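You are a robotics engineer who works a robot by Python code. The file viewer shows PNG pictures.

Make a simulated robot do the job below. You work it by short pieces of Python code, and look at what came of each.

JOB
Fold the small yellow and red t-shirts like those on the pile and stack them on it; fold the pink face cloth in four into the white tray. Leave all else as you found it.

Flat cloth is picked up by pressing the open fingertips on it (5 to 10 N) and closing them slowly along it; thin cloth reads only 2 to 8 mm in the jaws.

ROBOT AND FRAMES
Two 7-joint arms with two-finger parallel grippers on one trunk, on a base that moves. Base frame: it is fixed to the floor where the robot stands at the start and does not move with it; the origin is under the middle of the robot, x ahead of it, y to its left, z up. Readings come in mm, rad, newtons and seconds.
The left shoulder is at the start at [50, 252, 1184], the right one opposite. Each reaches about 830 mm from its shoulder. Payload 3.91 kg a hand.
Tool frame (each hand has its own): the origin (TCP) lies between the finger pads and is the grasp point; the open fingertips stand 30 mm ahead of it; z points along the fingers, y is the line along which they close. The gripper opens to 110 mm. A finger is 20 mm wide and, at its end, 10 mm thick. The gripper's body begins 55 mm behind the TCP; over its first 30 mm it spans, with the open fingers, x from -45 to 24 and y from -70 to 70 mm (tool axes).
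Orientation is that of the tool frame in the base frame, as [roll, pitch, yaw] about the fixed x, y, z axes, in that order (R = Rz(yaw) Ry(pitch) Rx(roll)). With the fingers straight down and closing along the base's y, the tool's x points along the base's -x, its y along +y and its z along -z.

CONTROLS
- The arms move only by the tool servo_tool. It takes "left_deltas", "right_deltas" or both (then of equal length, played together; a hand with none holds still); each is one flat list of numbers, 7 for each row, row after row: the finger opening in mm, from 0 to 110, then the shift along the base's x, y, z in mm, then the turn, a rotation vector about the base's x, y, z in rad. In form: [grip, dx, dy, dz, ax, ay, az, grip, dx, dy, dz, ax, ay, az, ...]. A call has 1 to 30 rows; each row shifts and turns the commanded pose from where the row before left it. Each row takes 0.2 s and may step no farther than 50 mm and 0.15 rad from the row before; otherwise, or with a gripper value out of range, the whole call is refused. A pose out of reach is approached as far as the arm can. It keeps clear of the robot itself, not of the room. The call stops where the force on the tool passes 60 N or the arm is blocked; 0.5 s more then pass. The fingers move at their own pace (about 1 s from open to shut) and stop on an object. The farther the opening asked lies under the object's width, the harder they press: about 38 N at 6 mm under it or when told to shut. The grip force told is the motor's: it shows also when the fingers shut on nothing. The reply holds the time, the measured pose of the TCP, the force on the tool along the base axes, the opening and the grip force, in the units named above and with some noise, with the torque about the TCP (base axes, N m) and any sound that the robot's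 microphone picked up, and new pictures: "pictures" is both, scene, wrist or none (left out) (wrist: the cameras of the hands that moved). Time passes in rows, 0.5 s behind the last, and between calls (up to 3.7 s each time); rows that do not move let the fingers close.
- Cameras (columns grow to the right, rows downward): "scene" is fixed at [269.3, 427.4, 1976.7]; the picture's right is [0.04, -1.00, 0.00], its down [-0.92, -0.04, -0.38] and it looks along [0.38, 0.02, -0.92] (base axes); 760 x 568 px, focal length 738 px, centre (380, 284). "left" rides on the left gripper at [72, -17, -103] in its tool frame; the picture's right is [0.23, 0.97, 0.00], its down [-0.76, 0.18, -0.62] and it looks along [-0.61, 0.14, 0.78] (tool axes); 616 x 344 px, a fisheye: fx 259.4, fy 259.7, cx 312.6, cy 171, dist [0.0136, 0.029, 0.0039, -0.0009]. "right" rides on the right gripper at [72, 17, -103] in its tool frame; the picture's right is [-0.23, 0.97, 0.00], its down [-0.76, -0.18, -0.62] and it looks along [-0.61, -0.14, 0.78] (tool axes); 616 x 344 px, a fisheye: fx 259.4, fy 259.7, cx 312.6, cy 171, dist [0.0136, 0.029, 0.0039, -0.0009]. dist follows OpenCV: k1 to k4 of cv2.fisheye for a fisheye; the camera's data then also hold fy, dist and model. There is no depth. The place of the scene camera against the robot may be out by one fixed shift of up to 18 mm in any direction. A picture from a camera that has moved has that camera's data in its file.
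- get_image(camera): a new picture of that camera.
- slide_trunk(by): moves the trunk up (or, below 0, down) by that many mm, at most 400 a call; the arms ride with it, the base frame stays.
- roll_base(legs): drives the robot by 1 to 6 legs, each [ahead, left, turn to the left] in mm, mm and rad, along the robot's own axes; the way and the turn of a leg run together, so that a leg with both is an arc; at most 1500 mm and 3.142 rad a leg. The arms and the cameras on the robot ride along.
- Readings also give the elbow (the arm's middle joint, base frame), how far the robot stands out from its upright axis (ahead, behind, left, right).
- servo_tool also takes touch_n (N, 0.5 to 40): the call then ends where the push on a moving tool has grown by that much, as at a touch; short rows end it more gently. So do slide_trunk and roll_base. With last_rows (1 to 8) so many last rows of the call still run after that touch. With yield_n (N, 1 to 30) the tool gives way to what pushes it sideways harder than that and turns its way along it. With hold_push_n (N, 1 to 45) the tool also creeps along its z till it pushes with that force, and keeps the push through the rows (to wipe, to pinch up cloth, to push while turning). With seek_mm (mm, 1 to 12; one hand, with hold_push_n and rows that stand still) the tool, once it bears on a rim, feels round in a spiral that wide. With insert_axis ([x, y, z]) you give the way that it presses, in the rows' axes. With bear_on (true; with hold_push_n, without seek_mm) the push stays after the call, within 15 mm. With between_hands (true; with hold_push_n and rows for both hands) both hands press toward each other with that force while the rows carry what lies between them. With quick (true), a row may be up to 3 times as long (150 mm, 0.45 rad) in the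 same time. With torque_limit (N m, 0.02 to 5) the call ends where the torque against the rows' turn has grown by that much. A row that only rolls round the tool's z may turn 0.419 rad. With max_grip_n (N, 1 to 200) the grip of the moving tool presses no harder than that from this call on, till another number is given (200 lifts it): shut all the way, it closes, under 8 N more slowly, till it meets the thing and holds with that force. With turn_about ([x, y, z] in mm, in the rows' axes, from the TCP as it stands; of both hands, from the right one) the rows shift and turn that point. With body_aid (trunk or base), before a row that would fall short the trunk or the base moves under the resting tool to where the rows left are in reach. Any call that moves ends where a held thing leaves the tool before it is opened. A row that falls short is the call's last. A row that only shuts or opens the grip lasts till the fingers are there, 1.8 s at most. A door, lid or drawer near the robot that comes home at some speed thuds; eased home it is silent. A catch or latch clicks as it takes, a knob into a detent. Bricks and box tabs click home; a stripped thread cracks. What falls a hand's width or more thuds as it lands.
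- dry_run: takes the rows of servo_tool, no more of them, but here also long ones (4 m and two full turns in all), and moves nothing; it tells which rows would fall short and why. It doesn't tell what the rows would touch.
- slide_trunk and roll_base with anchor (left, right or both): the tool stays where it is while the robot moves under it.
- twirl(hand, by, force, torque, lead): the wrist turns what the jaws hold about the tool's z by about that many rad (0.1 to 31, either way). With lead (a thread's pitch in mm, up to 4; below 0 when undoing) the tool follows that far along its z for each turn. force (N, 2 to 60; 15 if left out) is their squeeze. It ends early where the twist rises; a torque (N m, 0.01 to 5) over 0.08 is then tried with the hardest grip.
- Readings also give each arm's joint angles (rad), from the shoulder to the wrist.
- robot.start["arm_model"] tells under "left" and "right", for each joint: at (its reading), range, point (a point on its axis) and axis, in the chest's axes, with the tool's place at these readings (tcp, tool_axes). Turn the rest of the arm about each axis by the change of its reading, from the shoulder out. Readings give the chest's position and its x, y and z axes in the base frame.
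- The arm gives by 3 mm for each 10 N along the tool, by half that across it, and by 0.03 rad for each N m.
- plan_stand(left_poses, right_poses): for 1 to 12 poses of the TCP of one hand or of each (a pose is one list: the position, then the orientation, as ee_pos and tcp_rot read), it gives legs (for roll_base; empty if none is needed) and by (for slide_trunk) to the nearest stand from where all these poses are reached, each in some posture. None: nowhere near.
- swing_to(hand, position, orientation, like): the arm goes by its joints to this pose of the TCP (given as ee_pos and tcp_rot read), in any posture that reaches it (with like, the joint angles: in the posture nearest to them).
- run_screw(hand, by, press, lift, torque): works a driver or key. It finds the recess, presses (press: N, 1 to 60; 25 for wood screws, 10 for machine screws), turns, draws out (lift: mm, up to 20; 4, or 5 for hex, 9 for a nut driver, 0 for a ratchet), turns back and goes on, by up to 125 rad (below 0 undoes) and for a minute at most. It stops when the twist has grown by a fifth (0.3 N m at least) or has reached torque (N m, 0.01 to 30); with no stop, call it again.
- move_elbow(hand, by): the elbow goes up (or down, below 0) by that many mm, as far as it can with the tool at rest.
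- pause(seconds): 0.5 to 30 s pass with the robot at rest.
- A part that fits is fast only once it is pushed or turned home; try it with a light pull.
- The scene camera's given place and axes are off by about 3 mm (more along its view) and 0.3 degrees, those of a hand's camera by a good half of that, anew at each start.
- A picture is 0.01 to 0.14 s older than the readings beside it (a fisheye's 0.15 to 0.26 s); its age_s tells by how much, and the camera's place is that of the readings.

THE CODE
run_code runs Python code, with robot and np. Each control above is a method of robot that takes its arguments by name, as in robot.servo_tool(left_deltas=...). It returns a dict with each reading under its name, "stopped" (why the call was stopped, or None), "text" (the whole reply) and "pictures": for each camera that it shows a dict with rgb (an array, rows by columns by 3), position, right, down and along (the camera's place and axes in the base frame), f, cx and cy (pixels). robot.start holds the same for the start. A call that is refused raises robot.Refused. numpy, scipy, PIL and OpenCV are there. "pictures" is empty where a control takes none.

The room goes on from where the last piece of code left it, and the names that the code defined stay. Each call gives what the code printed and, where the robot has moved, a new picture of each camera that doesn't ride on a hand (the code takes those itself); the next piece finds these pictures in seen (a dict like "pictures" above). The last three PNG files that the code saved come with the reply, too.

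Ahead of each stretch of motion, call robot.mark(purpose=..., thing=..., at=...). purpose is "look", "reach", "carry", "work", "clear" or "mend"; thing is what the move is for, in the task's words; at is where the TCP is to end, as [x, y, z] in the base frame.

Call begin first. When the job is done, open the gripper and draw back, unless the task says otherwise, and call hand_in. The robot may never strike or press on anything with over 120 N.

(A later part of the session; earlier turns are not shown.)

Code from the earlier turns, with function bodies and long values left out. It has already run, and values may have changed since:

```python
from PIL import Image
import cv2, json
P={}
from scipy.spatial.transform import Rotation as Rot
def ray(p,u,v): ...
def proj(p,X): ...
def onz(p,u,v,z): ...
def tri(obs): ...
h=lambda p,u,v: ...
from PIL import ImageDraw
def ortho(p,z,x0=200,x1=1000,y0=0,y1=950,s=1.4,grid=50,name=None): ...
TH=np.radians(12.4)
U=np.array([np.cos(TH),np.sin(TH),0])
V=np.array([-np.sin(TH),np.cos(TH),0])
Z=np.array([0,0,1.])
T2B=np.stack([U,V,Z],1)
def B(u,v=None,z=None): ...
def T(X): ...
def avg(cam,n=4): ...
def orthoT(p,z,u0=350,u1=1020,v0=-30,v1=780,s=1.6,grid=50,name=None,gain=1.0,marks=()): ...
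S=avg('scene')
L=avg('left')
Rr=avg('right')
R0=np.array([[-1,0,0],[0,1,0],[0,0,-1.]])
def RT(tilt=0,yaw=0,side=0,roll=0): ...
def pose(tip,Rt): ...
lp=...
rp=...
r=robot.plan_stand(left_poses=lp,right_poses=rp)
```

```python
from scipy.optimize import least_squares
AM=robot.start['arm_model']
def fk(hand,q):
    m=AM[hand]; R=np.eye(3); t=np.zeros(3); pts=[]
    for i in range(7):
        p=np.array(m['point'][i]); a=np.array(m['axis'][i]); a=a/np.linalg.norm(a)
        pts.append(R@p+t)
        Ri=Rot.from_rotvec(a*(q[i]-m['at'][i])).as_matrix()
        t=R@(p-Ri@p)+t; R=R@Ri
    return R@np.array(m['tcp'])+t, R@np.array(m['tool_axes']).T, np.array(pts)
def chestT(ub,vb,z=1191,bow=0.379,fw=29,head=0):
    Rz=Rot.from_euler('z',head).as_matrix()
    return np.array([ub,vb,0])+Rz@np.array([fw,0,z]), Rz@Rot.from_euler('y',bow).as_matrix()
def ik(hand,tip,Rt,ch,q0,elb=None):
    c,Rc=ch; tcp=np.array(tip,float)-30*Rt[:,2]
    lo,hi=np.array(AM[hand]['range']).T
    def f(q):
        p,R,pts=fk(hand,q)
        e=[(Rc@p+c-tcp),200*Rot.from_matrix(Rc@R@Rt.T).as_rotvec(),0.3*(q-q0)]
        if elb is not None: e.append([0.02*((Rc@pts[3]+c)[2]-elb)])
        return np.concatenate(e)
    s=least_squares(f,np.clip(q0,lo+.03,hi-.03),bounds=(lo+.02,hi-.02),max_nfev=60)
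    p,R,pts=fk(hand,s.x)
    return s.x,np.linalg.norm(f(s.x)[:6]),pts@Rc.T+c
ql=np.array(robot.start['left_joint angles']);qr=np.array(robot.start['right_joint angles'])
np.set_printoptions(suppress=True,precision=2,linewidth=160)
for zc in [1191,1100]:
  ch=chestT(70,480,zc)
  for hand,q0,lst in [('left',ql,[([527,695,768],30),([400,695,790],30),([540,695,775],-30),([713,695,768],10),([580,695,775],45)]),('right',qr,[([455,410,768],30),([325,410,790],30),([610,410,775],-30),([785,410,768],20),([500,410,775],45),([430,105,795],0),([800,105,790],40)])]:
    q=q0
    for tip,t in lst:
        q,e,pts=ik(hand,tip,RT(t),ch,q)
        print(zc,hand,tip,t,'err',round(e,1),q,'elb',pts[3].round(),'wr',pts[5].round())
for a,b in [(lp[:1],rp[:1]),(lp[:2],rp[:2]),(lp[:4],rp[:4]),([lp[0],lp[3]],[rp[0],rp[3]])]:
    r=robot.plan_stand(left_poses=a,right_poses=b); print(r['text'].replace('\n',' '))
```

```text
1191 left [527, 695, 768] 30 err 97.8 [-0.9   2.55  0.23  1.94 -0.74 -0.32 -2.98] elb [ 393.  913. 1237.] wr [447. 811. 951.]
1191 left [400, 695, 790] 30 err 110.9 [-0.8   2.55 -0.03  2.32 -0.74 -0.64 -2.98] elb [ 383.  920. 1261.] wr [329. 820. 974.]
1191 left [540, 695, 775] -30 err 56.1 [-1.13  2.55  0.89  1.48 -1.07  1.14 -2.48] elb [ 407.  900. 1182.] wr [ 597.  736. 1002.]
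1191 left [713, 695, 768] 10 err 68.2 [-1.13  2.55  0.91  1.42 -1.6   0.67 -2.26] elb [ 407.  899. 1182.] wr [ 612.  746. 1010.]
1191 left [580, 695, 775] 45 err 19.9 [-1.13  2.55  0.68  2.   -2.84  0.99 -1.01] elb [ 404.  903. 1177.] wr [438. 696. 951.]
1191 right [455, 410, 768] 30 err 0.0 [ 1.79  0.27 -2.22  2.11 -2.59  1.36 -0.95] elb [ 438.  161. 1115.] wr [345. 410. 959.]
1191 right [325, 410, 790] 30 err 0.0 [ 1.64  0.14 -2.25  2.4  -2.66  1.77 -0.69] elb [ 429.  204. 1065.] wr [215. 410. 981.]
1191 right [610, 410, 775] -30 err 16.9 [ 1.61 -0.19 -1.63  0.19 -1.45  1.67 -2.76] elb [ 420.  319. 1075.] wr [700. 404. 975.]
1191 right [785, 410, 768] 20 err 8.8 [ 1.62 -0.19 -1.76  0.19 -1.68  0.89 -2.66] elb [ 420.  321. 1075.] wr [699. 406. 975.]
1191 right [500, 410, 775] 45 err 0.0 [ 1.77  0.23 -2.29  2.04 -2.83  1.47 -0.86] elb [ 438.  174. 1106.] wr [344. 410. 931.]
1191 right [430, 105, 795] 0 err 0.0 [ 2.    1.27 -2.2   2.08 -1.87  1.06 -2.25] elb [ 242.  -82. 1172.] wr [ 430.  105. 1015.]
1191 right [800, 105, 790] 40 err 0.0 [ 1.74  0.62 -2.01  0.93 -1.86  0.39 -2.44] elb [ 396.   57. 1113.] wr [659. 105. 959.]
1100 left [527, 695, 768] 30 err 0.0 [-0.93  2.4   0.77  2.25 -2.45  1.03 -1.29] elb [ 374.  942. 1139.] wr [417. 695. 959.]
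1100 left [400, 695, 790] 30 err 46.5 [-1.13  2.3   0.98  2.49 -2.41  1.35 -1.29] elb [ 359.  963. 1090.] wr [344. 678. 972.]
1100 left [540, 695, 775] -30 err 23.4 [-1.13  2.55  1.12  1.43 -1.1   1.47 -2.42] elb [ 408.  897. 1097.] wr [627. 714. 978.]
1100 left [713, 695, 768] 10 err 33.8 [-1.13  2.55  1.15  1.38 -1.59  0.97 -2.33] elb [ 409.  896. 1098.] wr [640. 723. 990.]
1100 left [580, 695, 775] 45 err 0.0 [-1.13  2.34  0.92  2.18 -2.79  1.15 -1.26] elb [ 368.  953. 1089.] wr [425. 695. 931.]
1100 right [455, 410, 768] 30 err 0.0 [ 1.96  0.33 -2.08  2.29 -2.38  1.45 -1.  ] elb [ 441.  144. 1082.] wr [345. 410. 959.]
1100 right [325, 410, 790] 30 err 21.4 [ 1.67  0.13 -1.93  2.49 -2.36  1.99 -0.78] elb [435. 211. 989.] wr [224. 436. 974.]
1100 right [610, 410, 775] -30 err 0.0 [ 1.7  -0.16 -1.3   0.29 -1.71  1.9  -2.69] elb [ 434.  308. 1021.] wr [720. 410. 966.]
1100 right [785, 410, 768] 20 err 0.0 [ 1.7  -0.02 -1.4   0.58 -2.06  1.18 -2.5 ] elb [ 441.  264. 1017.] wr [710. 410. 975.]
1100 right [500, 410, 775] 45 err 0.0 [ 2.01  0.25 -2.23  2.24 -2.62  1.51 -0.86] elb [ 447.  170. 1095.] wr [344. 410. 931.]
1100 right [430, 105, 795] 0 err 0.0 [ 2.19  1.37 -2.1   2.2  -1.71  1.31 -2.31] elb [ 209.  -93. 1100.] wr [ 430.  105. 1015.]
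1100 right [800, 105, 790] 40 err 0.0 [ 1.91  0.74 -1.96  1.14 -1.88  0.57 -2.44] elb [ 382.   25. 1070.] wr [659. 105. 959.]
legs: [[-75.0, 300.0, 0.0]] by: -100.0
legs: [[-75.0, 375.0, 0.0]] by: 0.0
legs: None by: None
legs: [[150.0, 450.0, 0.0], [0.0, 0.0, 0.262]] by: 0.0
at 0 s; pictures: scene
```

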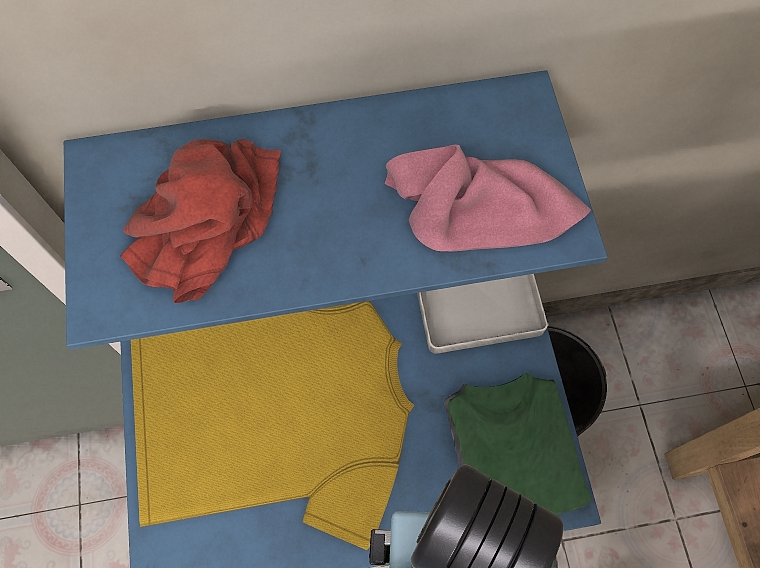

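```python
for sd in [[2.0,0.5,2.1,2.1,2.3,1.3,1.3],[2.0,0.5,-2.1,2.1,-2.3,1.3,-1.3]]:
    p,R,pts=fk('left',np.array(sd)); print(p,pts[3],R[:,2],R[:,0])
p,R,pts=fk('right',np.array([2.0,0.5,-2.1,2.1,-2.3,1.3,-1.3])); print(p,pts[3],R[:,2],R[:,0])
rng=np.random.default_rng(0)
ch=chestT(60,520,1141)
for hand,tip in [('left',[527,690,800]),('right',[455,410,800])]:
    lo,hi=np.array(AM[hand]['range']).T
    sols=[]
    for i in range(40):
        q,e,pts=ik(hand,tip,RT(15),ch,rng.uniform(lo,hi))
        if e<1: sols.append((pts[3][2],q,pts[3]))
    for z,q,el in sorted(sols,key=lambda a:a[0]): print(hand,q,el.round())
```

```text
[ 255.83  642.32 -252.35] [280.54 434.3  102.68] [ 0.66  0.3  -0.69] [-0.26 -0.76 -0.59]
[ 508.66  133.47 -136.8 ] [303.13 388.86 112.95] [ 0.76  0.1  -0.64] [-0.65  0.01 -0.76]
[ 508.81 -133.31 -136.65] [ 303.14 -388.85  112.95] [ 0.76 -0.1  -0.64] [-0.65 -0.01 -0.76]
left [ 0.64 -0.37  0.    2.02 -0.41 -1.99 -0.18] [216. 650. 842.]
left [ 0.84  0.35 -0.56  2.02  0.44 -1.97  0.71] [272. 872. 860.]
left [ 1.03  0.55 -0.83  2.02  0.68 -1.83  0.96] [302. 928. 911.]
left [ 1.05  0.57 -0.86  2.02 -2.44  1.81 -2.16] [305. 933. 917.]
left [ 1.22  0.67 -1.08  2.02  0.82 -1.68  1.12] [325. 957. 959.]
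left [ 1.25  0.68 -1.12  2.02  0.84 -1.66  1.14] [328. 960. 966.]
left [ 1.31  0.7  -1.19  2.02 -2.27  1.62 -1.97] [333. 965. 980.]
left [ 1.48  0.74 -1.4   2.02 -2.19  1.51 -1.88] [ 348.  973. 1018.]
left [ 1.58  0.74 -1.52  2.02  0.99 -1.44  1.31] [ 356.  975. 1040.]
left [ 1.63  0.74 -1.57  2.02  1.01 -1.41  1.33] [ 359.  975. 1050.]
left [ 1.87  0.72 -1.87  2.02 -2.05  1.24 -1.72] [ 376.  969. 1104.]
left [ 1.88  0.72 -1.87  2.02 -2.05  1.24 -1.71] [ 376.  969. 1105.]
left [-1.13  2.47  1.11  2.02  1.14 -1.13  1.48] [ 384.  959. 1137.]
left [-1.13  2.47  1.11  2.02  1.14 -1.13  1.48] [ 384.  959. 1137.]
left [-0.98  2.55  0.91  2.02  1.19 -0.98  1.56] [ 394.  939. 1178.]
left [-0.98  2.55  0.91  2.02  1.19 -0.98  1.56] [ 394.  939. 1178.]
left [-0.98  2.55  0.91  2.02  1.19 -0.98  1.56] [ 394.  939. 1178.]
left [-0.98  2.55  0.91  2.02 -1.95  0.98 -1.58] [ 394.  939. 1178.]
left [ 2.22  0.56 -2.3   2.02 -1.93  0.93 -1.56] [ 396.  930. 1192.]
left [ 2.39  0.38 -2.55  2.02  1.27 -0.69  1.7 ] [ 403.  881. 1246.]
right [ 0.95  0.42 -0.92  2.2   0.55 -1.99  1.13] [291. 153. 880.]
right [ 1.07  0.5  -1.06  2.2   0.66 -1.9   1.26] [314. 132. 909.]
right [ 1.08  0.5  -1.07  2.2   0.67 -1.9   1.27] [316. 130. 912.]
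right [ 1.49  0.61 -1.5   2.2  -2.25  1.63 -1.59] [ 369.  103. 1007.]
right [ 1.57  0.61 -1.59  2.2   0.92 -1.57  1.59] [ 377.  102. 1026.]
right [ 1.74  0.59 -1.77  2.2   0.98 -1.45  1.68] [ 393.  106. 1068.]
right [ 1.77  0.59 -1.8   2.2  -2.15  1.43 -1.45] [ 395.  108. 1074.]
right [ 1.91  0.55 -1.95  2.2   1.03 -1.31  1.77] [ 405.  117. 1110.]
right [ 2.    0.52 -2.04  2.2  -2.09  1.24 -1.33] [ 410.  127. 1134.]
right [ 2.12  0.45 -2.17  2.2   1.09 -1.12  1.88] [ 416.  144. 1169.]
right [ 2.17  0.42 -2.23  2.2   1.1  -1.07  1.91] [ 418.  154. 1183.]
right [ 2.18  0.41 -2.24  2.2  -2.04  1.06 -1.22] [ 418.  156. 1186.]
right [ 2.27  0.34 -2.34  2.2   1.12 -0.95  1.98] [ 419.  177. 1214.]
right [ 2.28  0.33 -2.36  2.2  -2.02  0.93 -1.15] [ 419.  182. 1219.]
right [ 2.3   0.31 -2.37  2.2  -2.02  0.91 -1.14] [ 419.  185. 1223.]
right [ 2.45  0.13 -2.55  2.2  -2.02  0.69 -0.99] [ 411.  241. 1271.]
at 0 s; pictures: none, as the robot has not moved
```

```python
ST={}
def upd(r):
    for k,v in r.items():
        if k not in ('pictures',): ST[k]=v
    return r
upd(robot.start)
def cur(hand):
    Rb=Rot.from_euler('xyz',ST[hand+'_tcp_rot']).as_matrix()
    Rt=T2B.T@Rb
    return T(np.array(ST[hand+'_ee_pos']))+30*Rt[:,2], Rt
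def rep(r=None):
    if r is not None: print('stopped:',r['stopped'],'| t',r['clock'], '|', [l for l in r['text'].split('\n') if 'sound' in l or 'short' in l or 'heard' in l])
    for hnd in ['left','right']:
        p,R=cur(hnd)
        print(hnd,'tip',p.round(1),'z',R[:,2],'y',R[:,1],'F',T(ST[hnd+'_ft_force']).round(1),'w',ST[hnd+'_grip_width'],'gf',ST[hnd+'_grip_force'],'elb',T(ST[hnd+'_elbow']).round(),'q',np.array(ST[hnd+'_joint angles']))
def base_leg(u,v,head=0.0):
    x,y,hd=ST['robot x, y, heading']; tgt=B(u,v,0); dth=TH+head-hd
    d=Rot.from_euler('z',-(hd+dth/2)).apply([tgt[0]-x,tgt[1]-y,0])/np.sinc(dth/2/np.pi)
    return [float(d[0]),float(d[1]),float(dth)]
def base_now():
    x,y,hd=ST['robot x, y, heading']; return T([x,y,0])[:2].round(1),round(hd-TH,3)
def chest_now():
    return T(ST['chest position']), T2B.T@np.array(ST['chest axes']).T
leg=base_leg(55,520);print(leg)
robot.mark(purpose='reach',thing='yellow t-shirt',at=list(B(527,690,800)))
r=upd(robot.roll_base(legs=[leg])); print(r['text'])
r=upd(robot.slide_trunk(by=-50)); print(r['text'])
print(base_now(),chest_now()); rep()
```

```text
[-3.8789209731368826, 524.5038972876522, 0.21542082724729686]
clock: 5.2
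left_ee_pos: [160.0, 950.5, 1314.3]
left_tcp_rot: [-3.136, -0.002, -2.922]
left_ft_force: [0.1, 0.1, -0.1]
left_moment: [-0.02, 0.01, 0.01]
left_grip_width: 109.9
left_grip_force: 0.2
left_joint angles: [0.552, 2.323, 0.36, 1.868, -0.668, 1.768, -2.67]
left_elbow: [-132.0, 1006.9, 1420.0]
right_ee_pos: [221.1, 625.3, 1294.0]
right_tcp_rot: [-3.135, -0.005, -2.924]
right_ft_force: [0.1, 0.3, -0.3]
right_moment: [-0.05, 0.0, -0.01]
right_grip_width: 109.9
right_grip_force: 0.0
right_joint angles: [2.658, 0.108, -1.374, 1.611, -0.834, 1.772, -1.489]
right_elbow: [287.9, 337.0, 1404.9]
trunk travel left (down, up): [-443.0, 72.0]
robot x, y, heading: [-62.2, 526.4, 0.225]
stands out: [380.0, 280.0, 560.0, 320.0]
chest position: [-30.8, 529.5, 1191.2]
chest axes: [[0.9063, 0.2041, -0.3702], [-0.2195, 0.9756, 0.0007], [0.3613, 0.0806, 0.929]]
clock: 6.5
left_ee_pos: [158.9, 951.7, 1264.4]
left_tcp_rot: [-3.133, 0.0, -2.918]
left_ft_force: [0.1, 0.1, -0.2]
left_moment: [-0.03, 0.0, -0.01]
left_grip_width: 109.9
left_grip_force: 0.0
left_joint angles: [0.508, 2.108, 0.696, 1.89, -0.759, 1.958, -2.456]
left_elbow: [-97.1, 1057.0, 1317.0]
right_ee_pos: [224.3, 627.6, 1240.6]
right_tcp_rot: [-3.131, -0.019, -2.921]
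right_ft_force: [-0.1, 0.0, 0.0]
right_moment: [-0.01, -0.01, 0.0]
right_grip_width: 109.9
right_grip_force: 0.0
right_joint angles: [2.498, 0.005, -1.054, 1.627, -1.019, 2.011, -1.269]
right_elbow: [338.0, 380.0, 1287.0]
trunk travel left (down, up): [-393.0, 122.0]
robot x, y, heading: [-62.3, 526.7, 0.225]
stands out: [430.0, 290.0, 610.0, 320.0]
chest position: [-15.9, 534.0, 1138.5]
chest axes: [[0.866, 0.1949, -0.4605], [-0.2196, 0.9756, -0.0001], [0.4493, 0.1012, 0.8876]]
(array([ 52.3, 527.8]), np.float64(0.009)) (array([  99.14,  524.96, 1138.5 ]), array([[ 0.89, -0.  ,  0.46],
       [ 0.  ,  1.  ,  0.  ],
       [-0.46, -0.  ,  0.89]]))
left tip [ 359.6  895.1 1234.4] z [ 0.   -0.01 -1.  ] y [-0.01  1.   -0.01] F [ 0.1  0.1 -0.2] w 109.9 gf 0.0 elb [ 132. 1053. 1317.] q [ 0.51  2.11  0.7   1.89 -0.76  1.96 -2.46]
right tip [ 353.3  564.5 1210.6] z [-0.02 -0.01 -1.  ] y [-0.    1.   -0.01] F [-0.1  0.   0. ] w 109.9 gf 0.0 elb [ 412.  299. 1287.] q [ 2.5   0.01 -1.05  1.63 -1.02  2.01 -1.27]
at 6 s; pictures: scene
```

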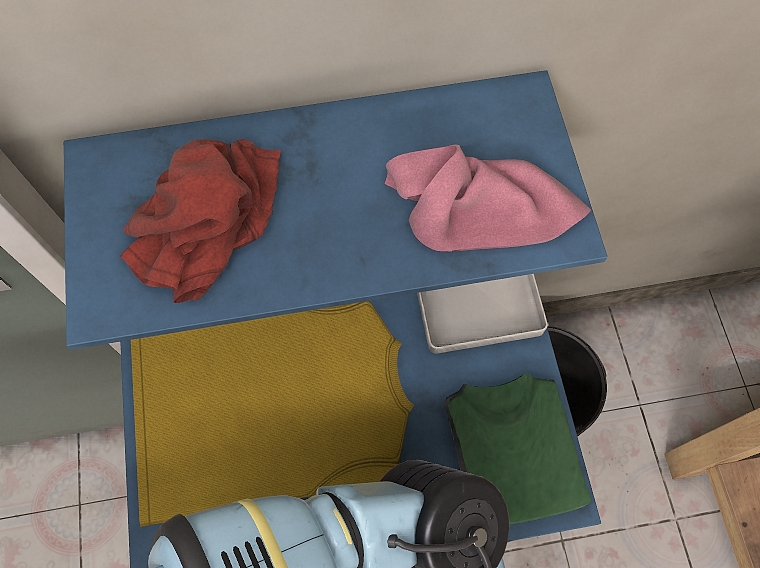

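```python
from scipy.spatial.transform import Slerp
def rows_for(hand,wps,n_list,start=None,g0=None):
    """wps: list of (tip,R,grip); n_list rows per segment. Linear tip + slerp."""
    p0,R0_=start if start is not None else cur(hand)
    g=g0 if g0 is not None else GR[hand]
    rows=[];pp=p0-30*R0_[:,2];Rp=R0_
    for (p1,R1,g1),n in zip(wps,n_list):
        p1=np.array(p1,float) if p1 is not None else p0; R1=R0_ if R1 is None else R1; g1=g if g1 is None else g1
        rv=Rot.from_matrix(R1@R0_.T).as_rotvec()
        for i in range(1,n+1):
            s=i/n; R=Rot.from_rotvec(rv*s).as_matrix()@R0_; tcp=p0+(p1-p0)*s-30*R[:,2]
            rows.append([float(g1)]+list(B(tcp-pp))+list(B(Rot.from_matrix(R@Rp.T).as_rotvec())))
            pp=tcp;Rp=R
        p0,R0_,g=p1,R1,g1
    return rows
def nseg(hand,wps,step,rstep,start=None):
    p0,Ra=start if start is not None else cur(hand); ns=[]
    for p1,R1,g in wps:
        p1=np.array(p1,float) if p1 is not None else p0; R1=Ra if R1 is None else R1
        a=np.linalg.norm(Rot.from_matrix(R1@Ra.T).as_rotvec())
        ns.append(max(1,int(np.ceil(max((np.linalg.norm(p1-p0)+30*a)/step,a/rstep)-1e-6)))); p0,Ra=p1,R1
    return ns
GR={'left':110,'right':110}
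def plan(left=None,right=None,step=40,rstep=0.13,n=None):
    W={k:v for k,v in (('left',left),('right',right)) if v is not None}
    ns=np.max([nseg(k,v,step,rstep) for k,v in W.items()],0)
    if n is not None: ns=np.maximum(ns,n)
    return {k:rows_for(k,v,ns) for k,v in W.items()}
def dry(rows):
    N=len(next(iter(rows.values())))
    k=int(np.ceil(N/30))
    def merge(rs):
        out=[]
        for i in range(0,len(rs),k):
            c=np.array(rs[i:i+k]); R=Rot.identity()
            for x in c: R=Rot.from_rotvec(x[4:])*R
            out+= [c[-1,0]]+list(c[:,1:4].sum(0))+list(R.as_rotvec())
        return [float(x) for x in out]
    r=robot.dry_run(**{h_+'_deltas':merge(v) for h_,v in rows.items()}); print('dry(%d rows):'%N,r['text'].replace('\n',' | ')); return r
def run(rows,pictures='none',quiet=False,**kw):
    N=len(next(iter(rows.values()))); nc=int(np.ceil(N/30)); sz=int(np.ceil(N/nc))
    for i in range(0,N,sz):
        a={h_+'_deltas':[float(x) for r_ in v[i:i+sz] for x in r_] for h_,v in rows.items()}
        r=upd(robot.servo_tool(pictures=pictures if i+sz>=N else 'none',**a,**kw))
        for h_,v in rows.items(): GR[h_]=v[i:i+sz][-1][0]
        if r['stopped']: break
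    if not quiet: rep(r)
    extra=[l for l in r['text'].split('\n') if not any(l.startswith(s) for s in ('clock','left_','right_','trunk','robot x','stands','chest'))]
    if extra: print(extra)
    return r
def go(left=None,right=None,step=40,rstep=0.13,n=None,**kw):
    return run(plan(left,right,step,rstep,n),**kw)
def mark(purpose,thing,tip):
    robot.mark(purpose=purpose,thing=thing,at=[float(x) for x in B(np.array(tip,float)+[0,0,30])])
ch=chest_now()
qL,e,pts=ik('left',[520,688,870],RT(15),ch,np.array([1.87,0.72,-1.87,2.02,-2.05,1.24,-1.72]),elb=1090); print(qL,e,pts[3])
q0=np.array(ST['left_joint angles'])
for s in np.linspace(0,1,9):
    p,R,pts=fk('left',q0+(qL-q0)*s); print((ch[1]@(p+30*R[:,2])+ch[0]).round(),(ch[1]@pts[3]+ch[0]).round(),(ch[1]@pts[5]+ch[0]).round())
rows=plan(right=[([450,410,870],RT(15),36)]); dry(rows)
rows=plan(left=[([520,688,870],RT(15),36)]); dry(rows)
```

```text
[ 1.9   0.75 -1.55  2.14 -1.97  1.51 -1.75] 0.00023468743151183313 [ 375.34  983.71 1090.5 ]
[ 360.  895. 1234.] [ 132. 1053. 1317.] [ 360.  897. 1454.]
[ 375.  950. 1182.] [ 115. 1083. 1263.] [ 366.  969. 1401.]
[ 394.  978. 1116.] [ 116. 1103. 1205.] [ 382. 1012. 1333.]
[ 420.  973. 1047.] [ 137. 1110. 1149.] [ 408. 1017. 1262.]
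[451. 937. 986.] [ 174. 1105. 1103.] [ 442.  986. 1200.]
[481. 879. 939.] [ 222. 1088. 1072.] [ 471.  925. 1153.]
[503. 810. 906.] [ 277. 1061. 1060.] [ 487.  845. 1123.]
[516. 743. 885.] [ 330. 1026. 1066.] [ 484.  761. 1102.]
[520. 688. 870.] [ 375.  984. 1091.] [ 463.  688. 1083.]
dry(10 rows): every row is in reach
dry(12 rows): every row is in reach
at 6 s; pictures: scene
```

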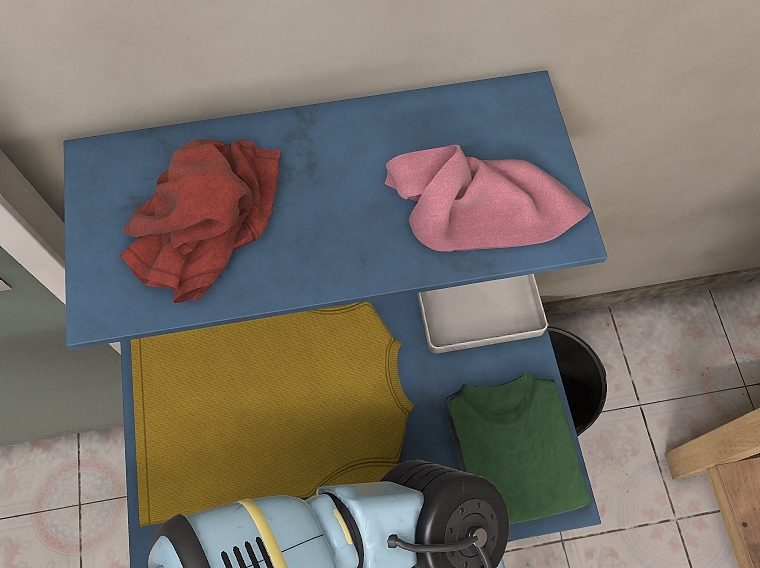

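```python
lw=[([520,688,870],RT(15),36),([528,688,770],RT(15),36),([418,688,785],RT(5),36),([483,688,840],RT(-5),36),([548,688,785],RT(-25),36),([733,688,800],RT(35),36),([600,688,785],RT(40),36)]
rw=[([450,410,870],RT(15),36),([462,410,770],RT(15),36),([352,410,785],RT(5),36),([483,410,900],RT(0),36),([614,410,785],RT(-10),36),([800,410,800],RT(35),36),([535,410,785],RT(40),36)]
r=dry(plan(left=lw));r=dry(plan(right=rw))
```

```text
dry(37 rows): left hand would fall short: row 12, 13, 14, 15, 16, 17 (row 12: joint 1, 2 at its end (1 is at the shoulder); short by 47.0 mm and 0.175 rad; another posture of the arm reaches the last pose; with body_aid the robot looks for a place from which the rows are in reach)
dry(40 rows): every row is in reach
at 6 s; pictures: scene
```

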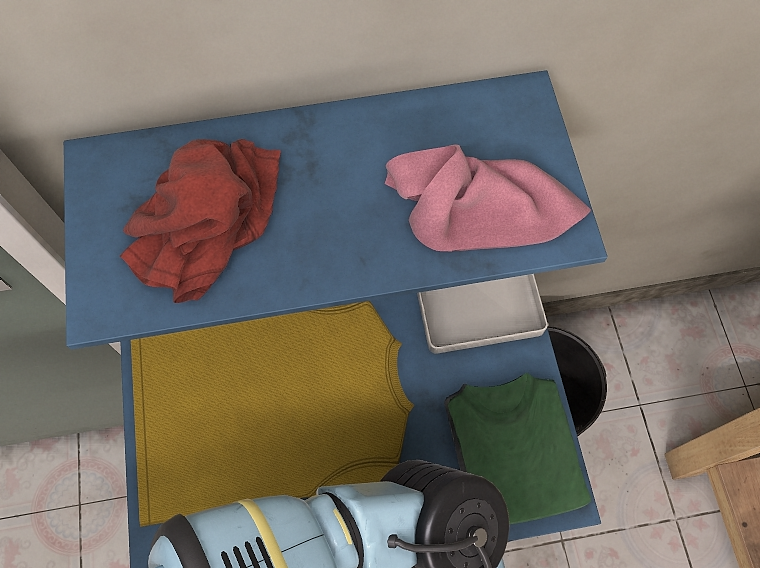

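```python
ps=pose([520,688,870],RT(15))
mark('reach','yellow t-shirt',[520,688,870])
r=upd(robot.swing_to(hand='left',position=[float(x) for x in ps[:3]],orientation=[float(x) for x in ps[3:]],like=[float(x) for x in qL])); rep(r)
mark('reach','yellow t-shirt',[455,410,850])
r=go(left=[([524,688,850],RT(15),36)],right=[([455,410,850],RT(15),36)])
L=avg('left',2);Rr=avg('right',2)
def big(p,name,k=2,gain=1.0,box=None):
    a=p['rgb'] if box is None else p['rgb'][box[1]:box[3],box[0]:box[2]]
    I=Image.fromarray(np.clip(a*gain,0,255).astype(np.uint8)); I=I.resize((int(I.width*k),int(I.height*k)),Image.LANCZOS)
    if name: I.save(name)
    return I
def both(name,k=2,gain=1.0):
    a,b=big(L,None,k,gain),big(Rr,None,k,gain); I=Image.new('RGB',(a.width,a.height*2)); I.paste(a,(0,0)); I.paste(b,(0,a.height)); I.save(name)
both('w.png')
orthoT(L,768,name='a.png',u0=380,u1=800,v0=350,v1=780,s=2);orthoT(Rr,768,name='b.png',u0=380,u1=800,v0=150,v1=600,s=2)
```

```text
stopped: None | t 11.1 | []
left tip [519.6 688.5 869.6] z [ 0.26 -0.   -0.97] y [ 0.  1. -0.] F [-0.2  0.2  0. ] w 109.9 gf 0.1 elb [ 374.  985. 1085.] q [ 1.88  0.76 -1.52  2.14 -1.98  1.52 -1.76]
right tip [ 353.3  564.  1209.4] z [-0.02 -0.01 -1.  ] y [-0.    1.   -0.01] F [-0.2 -0.2 -0.1] w 109.9 gf 0.1 elb [ 412.  299. 1286.] q [ 2.5   0.01 -1.05  1.63 -1.02  2.01 -1.27]
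stopped: None | t 13.8 | []
left tip [523.9 687.6 850.1] z [ 0.26 -0.   -0.97] y [ 0.  1. -0.] F [-0.1  0.   0. ] w 35.5 gf 0.1 elb [ 374.  983. 1075.] q [ 1.84  0.75 -1.55  2.11 -2.02  1.49 -1.77]
right tip [455.3 409.3 849.6] z [ 0.25  0.   -0.97] y [-0.  1.  0.] F [ 0.   0.1 -0.4] w 35.9 gf 0.1 elb [ 407.  104. 1112.] q [ 2.01  0.62 -1.77  2.29 -2.    1.46 -1.42]
["left joints allow a turn about the tool's z of: [1.222, -5.061]", "right joints allow a turn about the tool's z of: [4.712, -1.745]"]
at 14 s; pictures: scene, w.png, a.png, b.png
```

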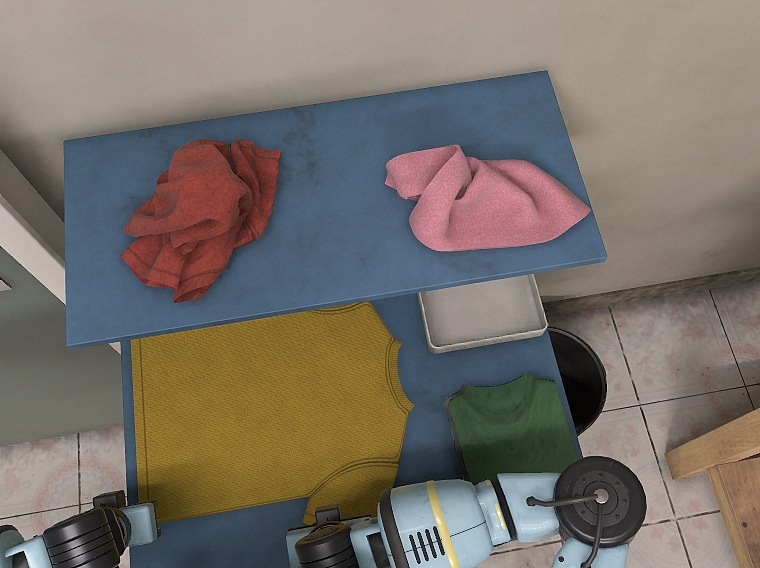

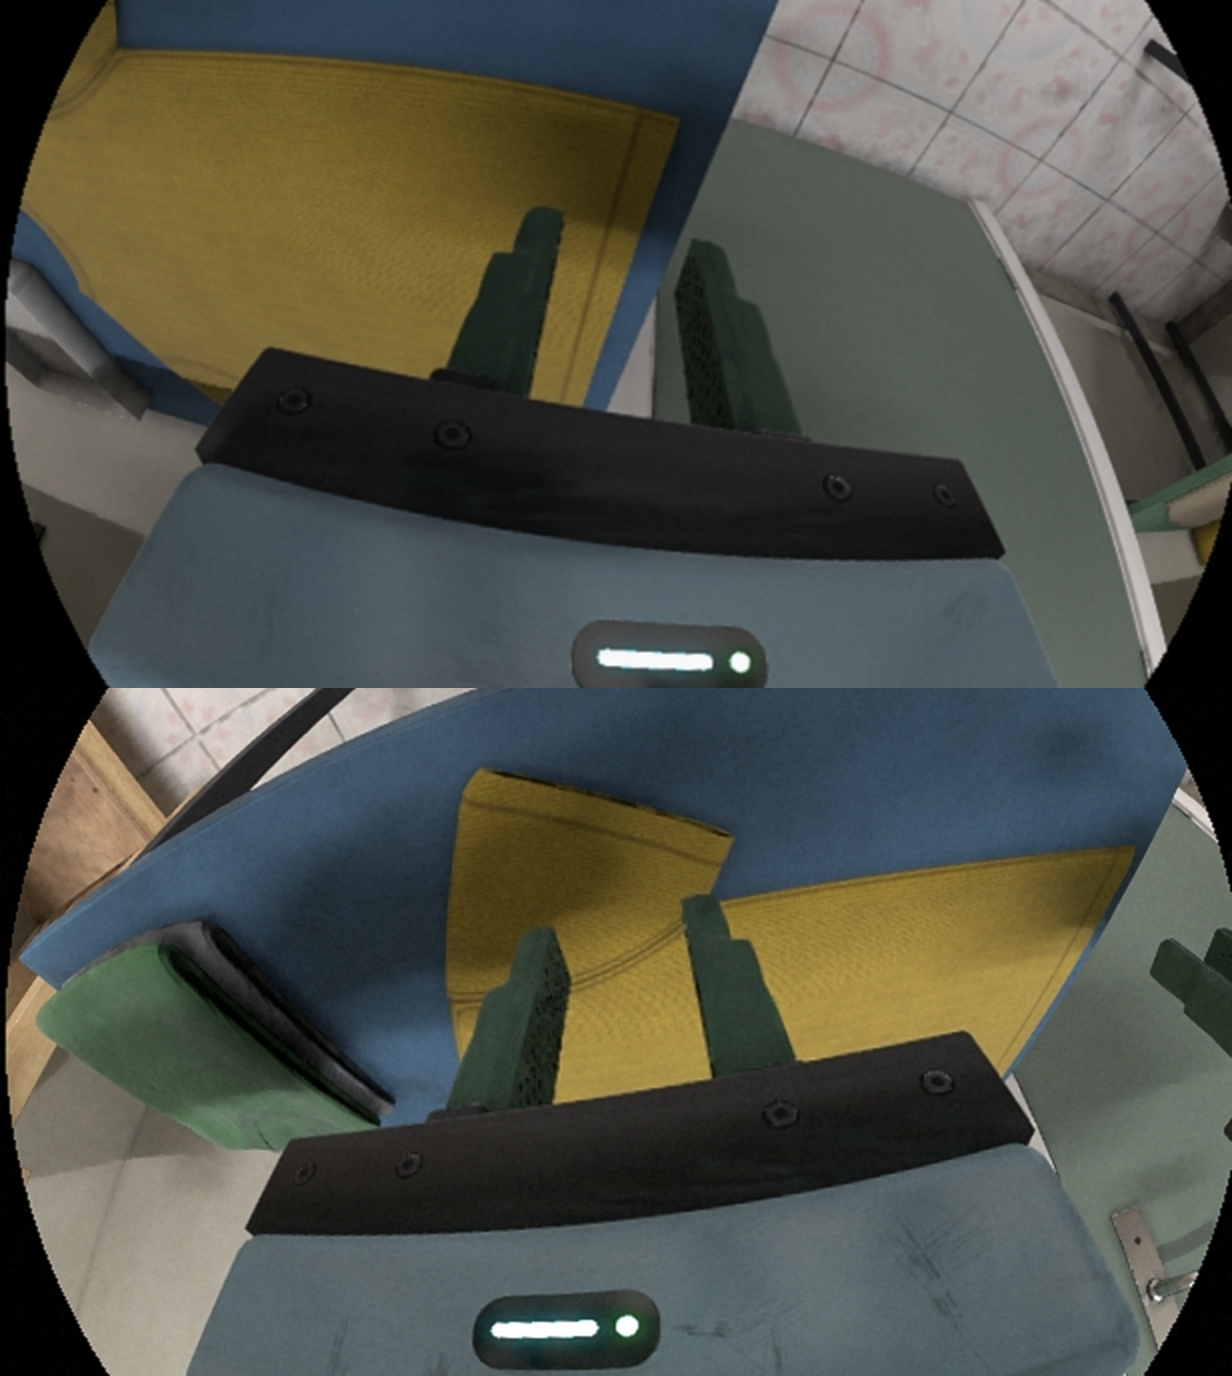

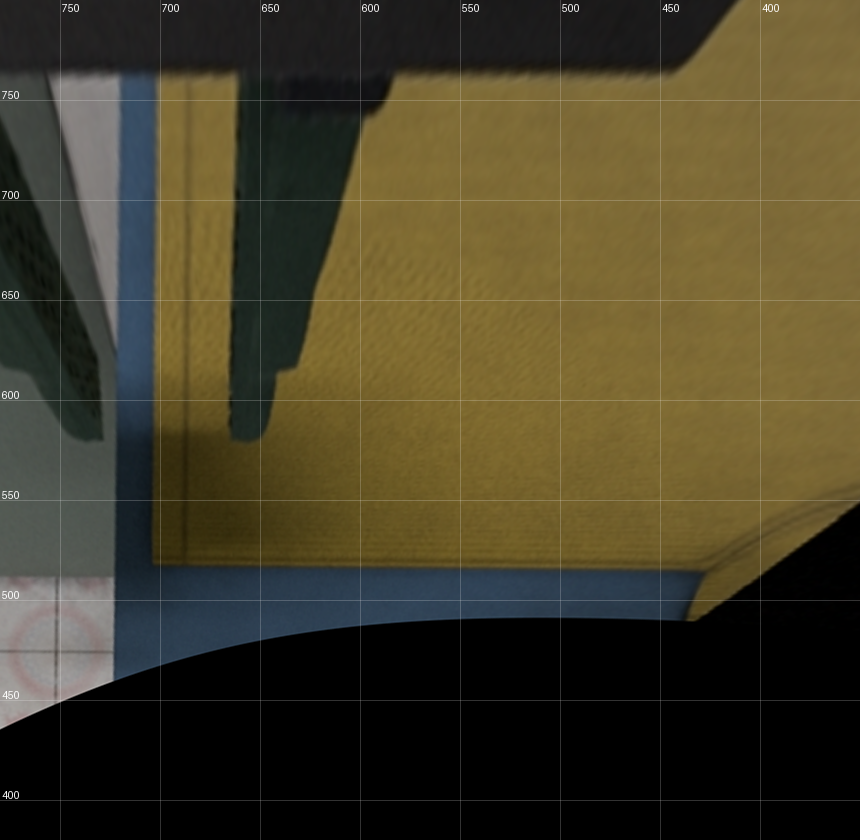

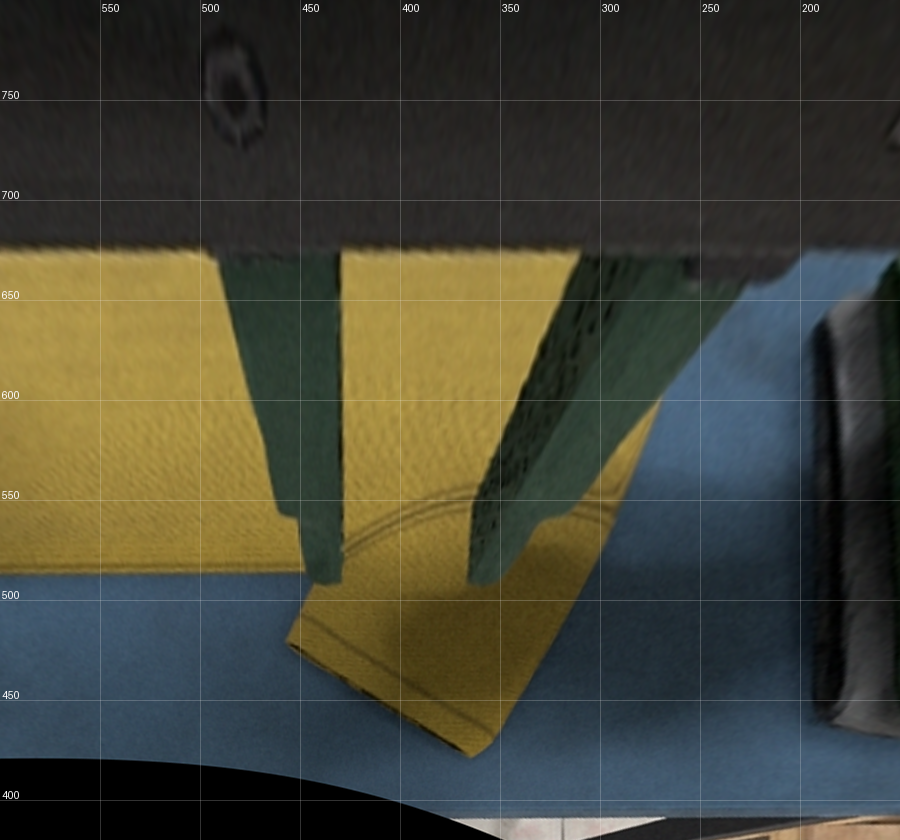

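```python
mark('reach','yellow t-shirt',[531,677,770])
r=go(left=[([531,677,786],RT(8),36)],right=[([463,402,786],RT(8,-31),36)],quiet=True)
def still(hands,grips):
    return {h_:[[float(g),0,0,0,0,0,0] for g in grips] for h_ in hands}
r=run(still(['left','right'],[36]*8),hold_push_n=7)
L=avg('left',1);Rr=avg('right',1);both('w.png')
```

```text
["left joints allow a turn about the tool's z of: [1.222, -5.236]", "right joints allow a turn about the tool's z of: [4.363, -2.094]"]
stopped: None | t 17.1 | []
left tip [532.3 676.6 780.2] z [ 0.13  0.01 -0.99] y [0.   1.   0.01] F [-0.9  1.4  7.4] w 35.5 gf 0.1 elb [ 384.  957. 1042.] q [ 1.74  0.65 -1.59  1.9  -2.    1.42 -1.86]
right tip [463.5 401.9 779.4] z [ 0.12 -0.07 -0.99] y [0.52 0.85 0.  ] F [ 0.5 -0.2  4.6] w 35.9 gf 0.0 elb [ 408.  118. 1064.] q [ 1.85  0.57 -1.78  2.09 -2.    1.45 -1.01]
["left joints allow a turn about the tool's z of: [1.222, -5.411]", "right joints allow a turn about the tool's z of: [4.363, -2.094]"]
at 17 s; pictures: scene, w.png
```

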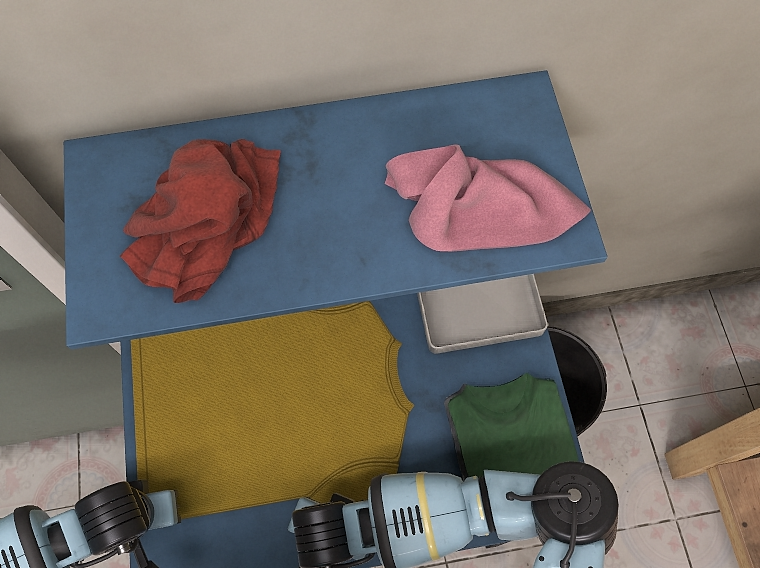

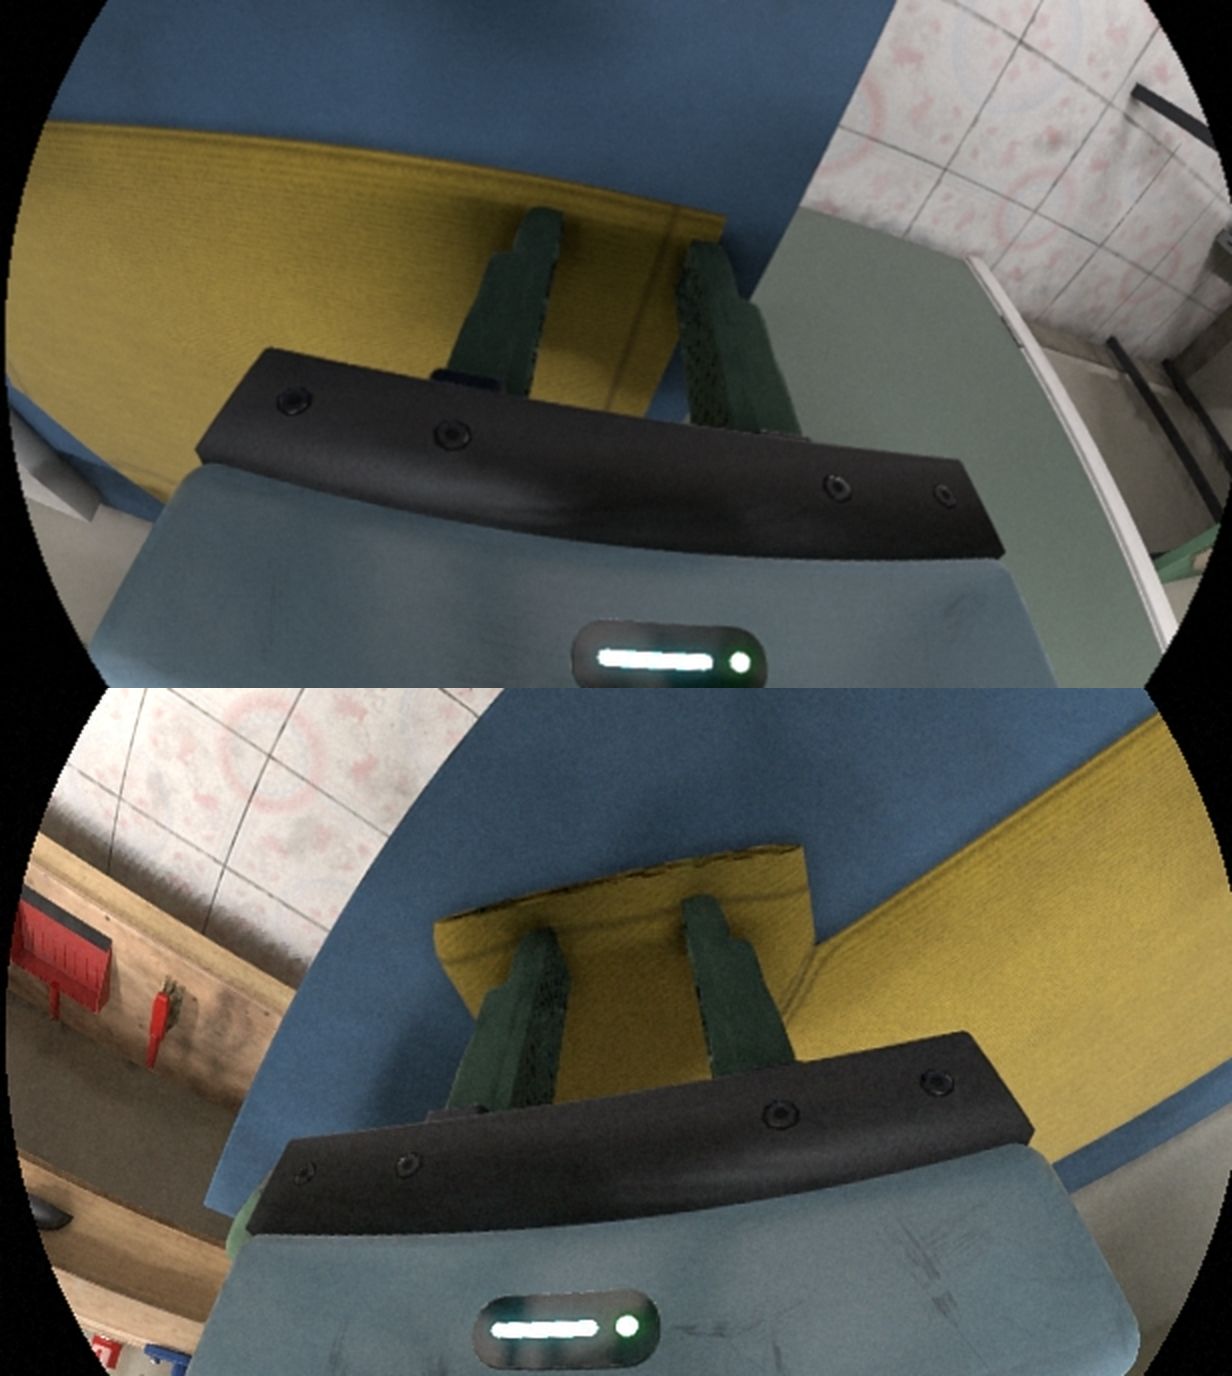

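```python
ZT=778
r=run(still(['left','right'],[36,36,32,28,24,20,16,12,0,0,0]),hold_push_n=7)
L=avg('left',1);Rr=avg('right',1);both('w.png')
```

```text
stopped: None | t 25.7 | []
left tip [533.1 677.  780.1] z [ 0.13  0.   -0.99] y [0. 1. 0.] F [-0.5  1.2  6. ] w 3.3 gf 38.5 elb [ 384.  957. 1042.] q [ 1.74  0.65 -1.59  1.9  -2.    1.42 -1.87]
right tip [464.4 402.2 779.2] z [ 0.13 -0.07 -0.99] y [0.52 0.86 0.01] F [-0.7  0.7  9. ] w 3.7 gf 7.9 elb [ 407.  117. 1064.] q [ 1.85  0.58 -1.78  2.09 -2.01  1.45 -1.01]
["left joints allow a turn about the tool's z of: [1.222, -5.411]", "right joints allow a turn about the tool's z of: [4.363, -2.094]"]
at 26 s; pictures: scene, w.png
```

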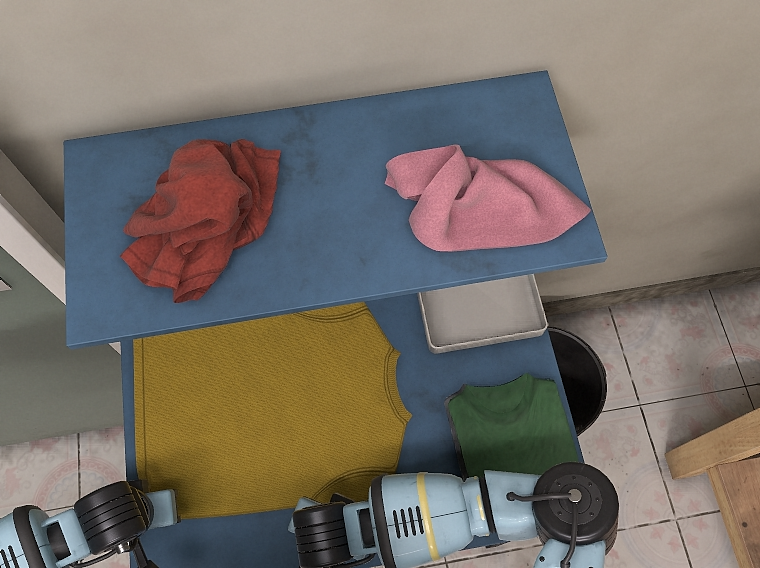

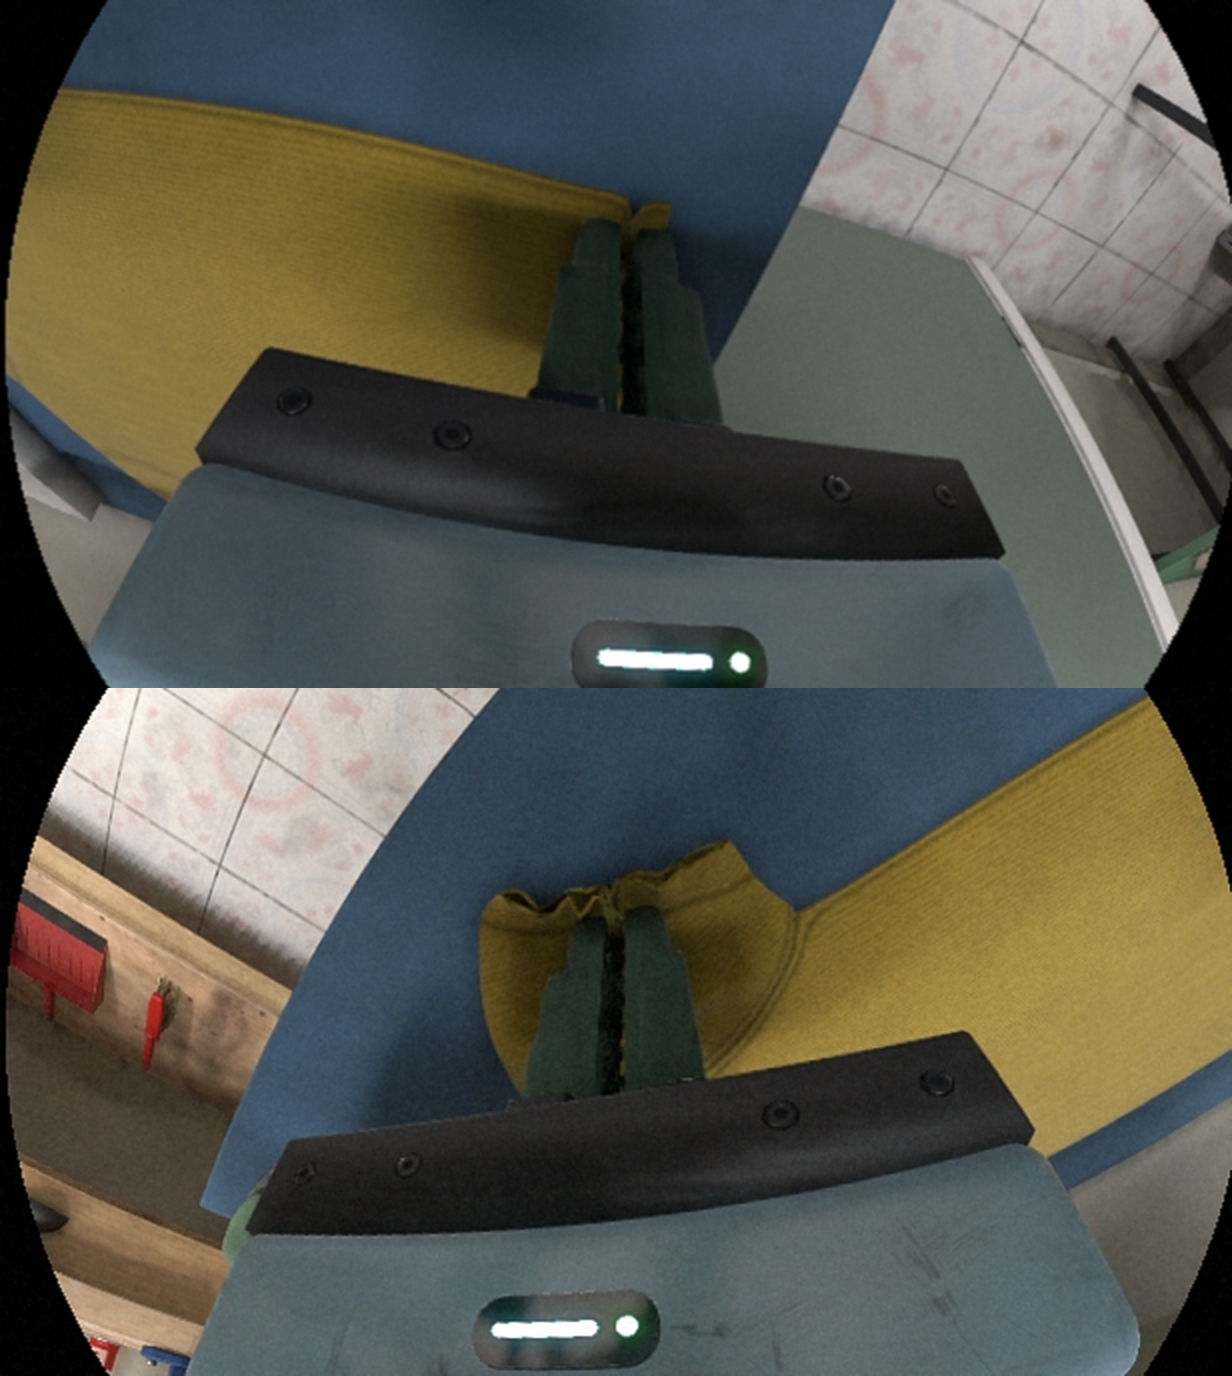

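```python
mark('work','yellow t-shirt',[428,677,788])
r=go(left=[([525,677,788],RT(8),0),([428,677,788],RT(8),0)],right=[([456,402,788],RT(8,-31),0),([359,402,788],RT(8,-31),0)],step=20)
S=avg('scene',2);L=avg('left',1);Rr=avg('right',1);both('w.png')
orthoT(S,ZT,name='a.png',gain=1.4)
```

```text
stopped: None | t 27.5 | []
left tip [427.9 677.1 785.4] z [ 0.14  0.   -0.99] y [-0.01  1.    0.  ] F [-0.3 -0.3 -0.2] w 3.3 gf 38.1 elb [ 361.  982. 1031.] q [ 1.68  0.75 -1.62  2.28 -2.12  1.51 -1.58]
right tip [359.  400.9 784.4] z [ 0.11 -0.07 -0.99] y [ 0.52  0.86 -0.  ] F [ 0.5  0.8 -0.3] w 3.7 gf 6.8 elb [ 403.  118. 1044.] q [ 1.79  0.57 -1.82  2.4  -2.1   1.58 -0.71]
["left joints allow a turn about the tool's z of: [1.745, -4.887]", "right joints allow a turn about the tool's z of: [4.014, -2.793]"]
at 28 s; pictures: scene, w.png, a.png
```

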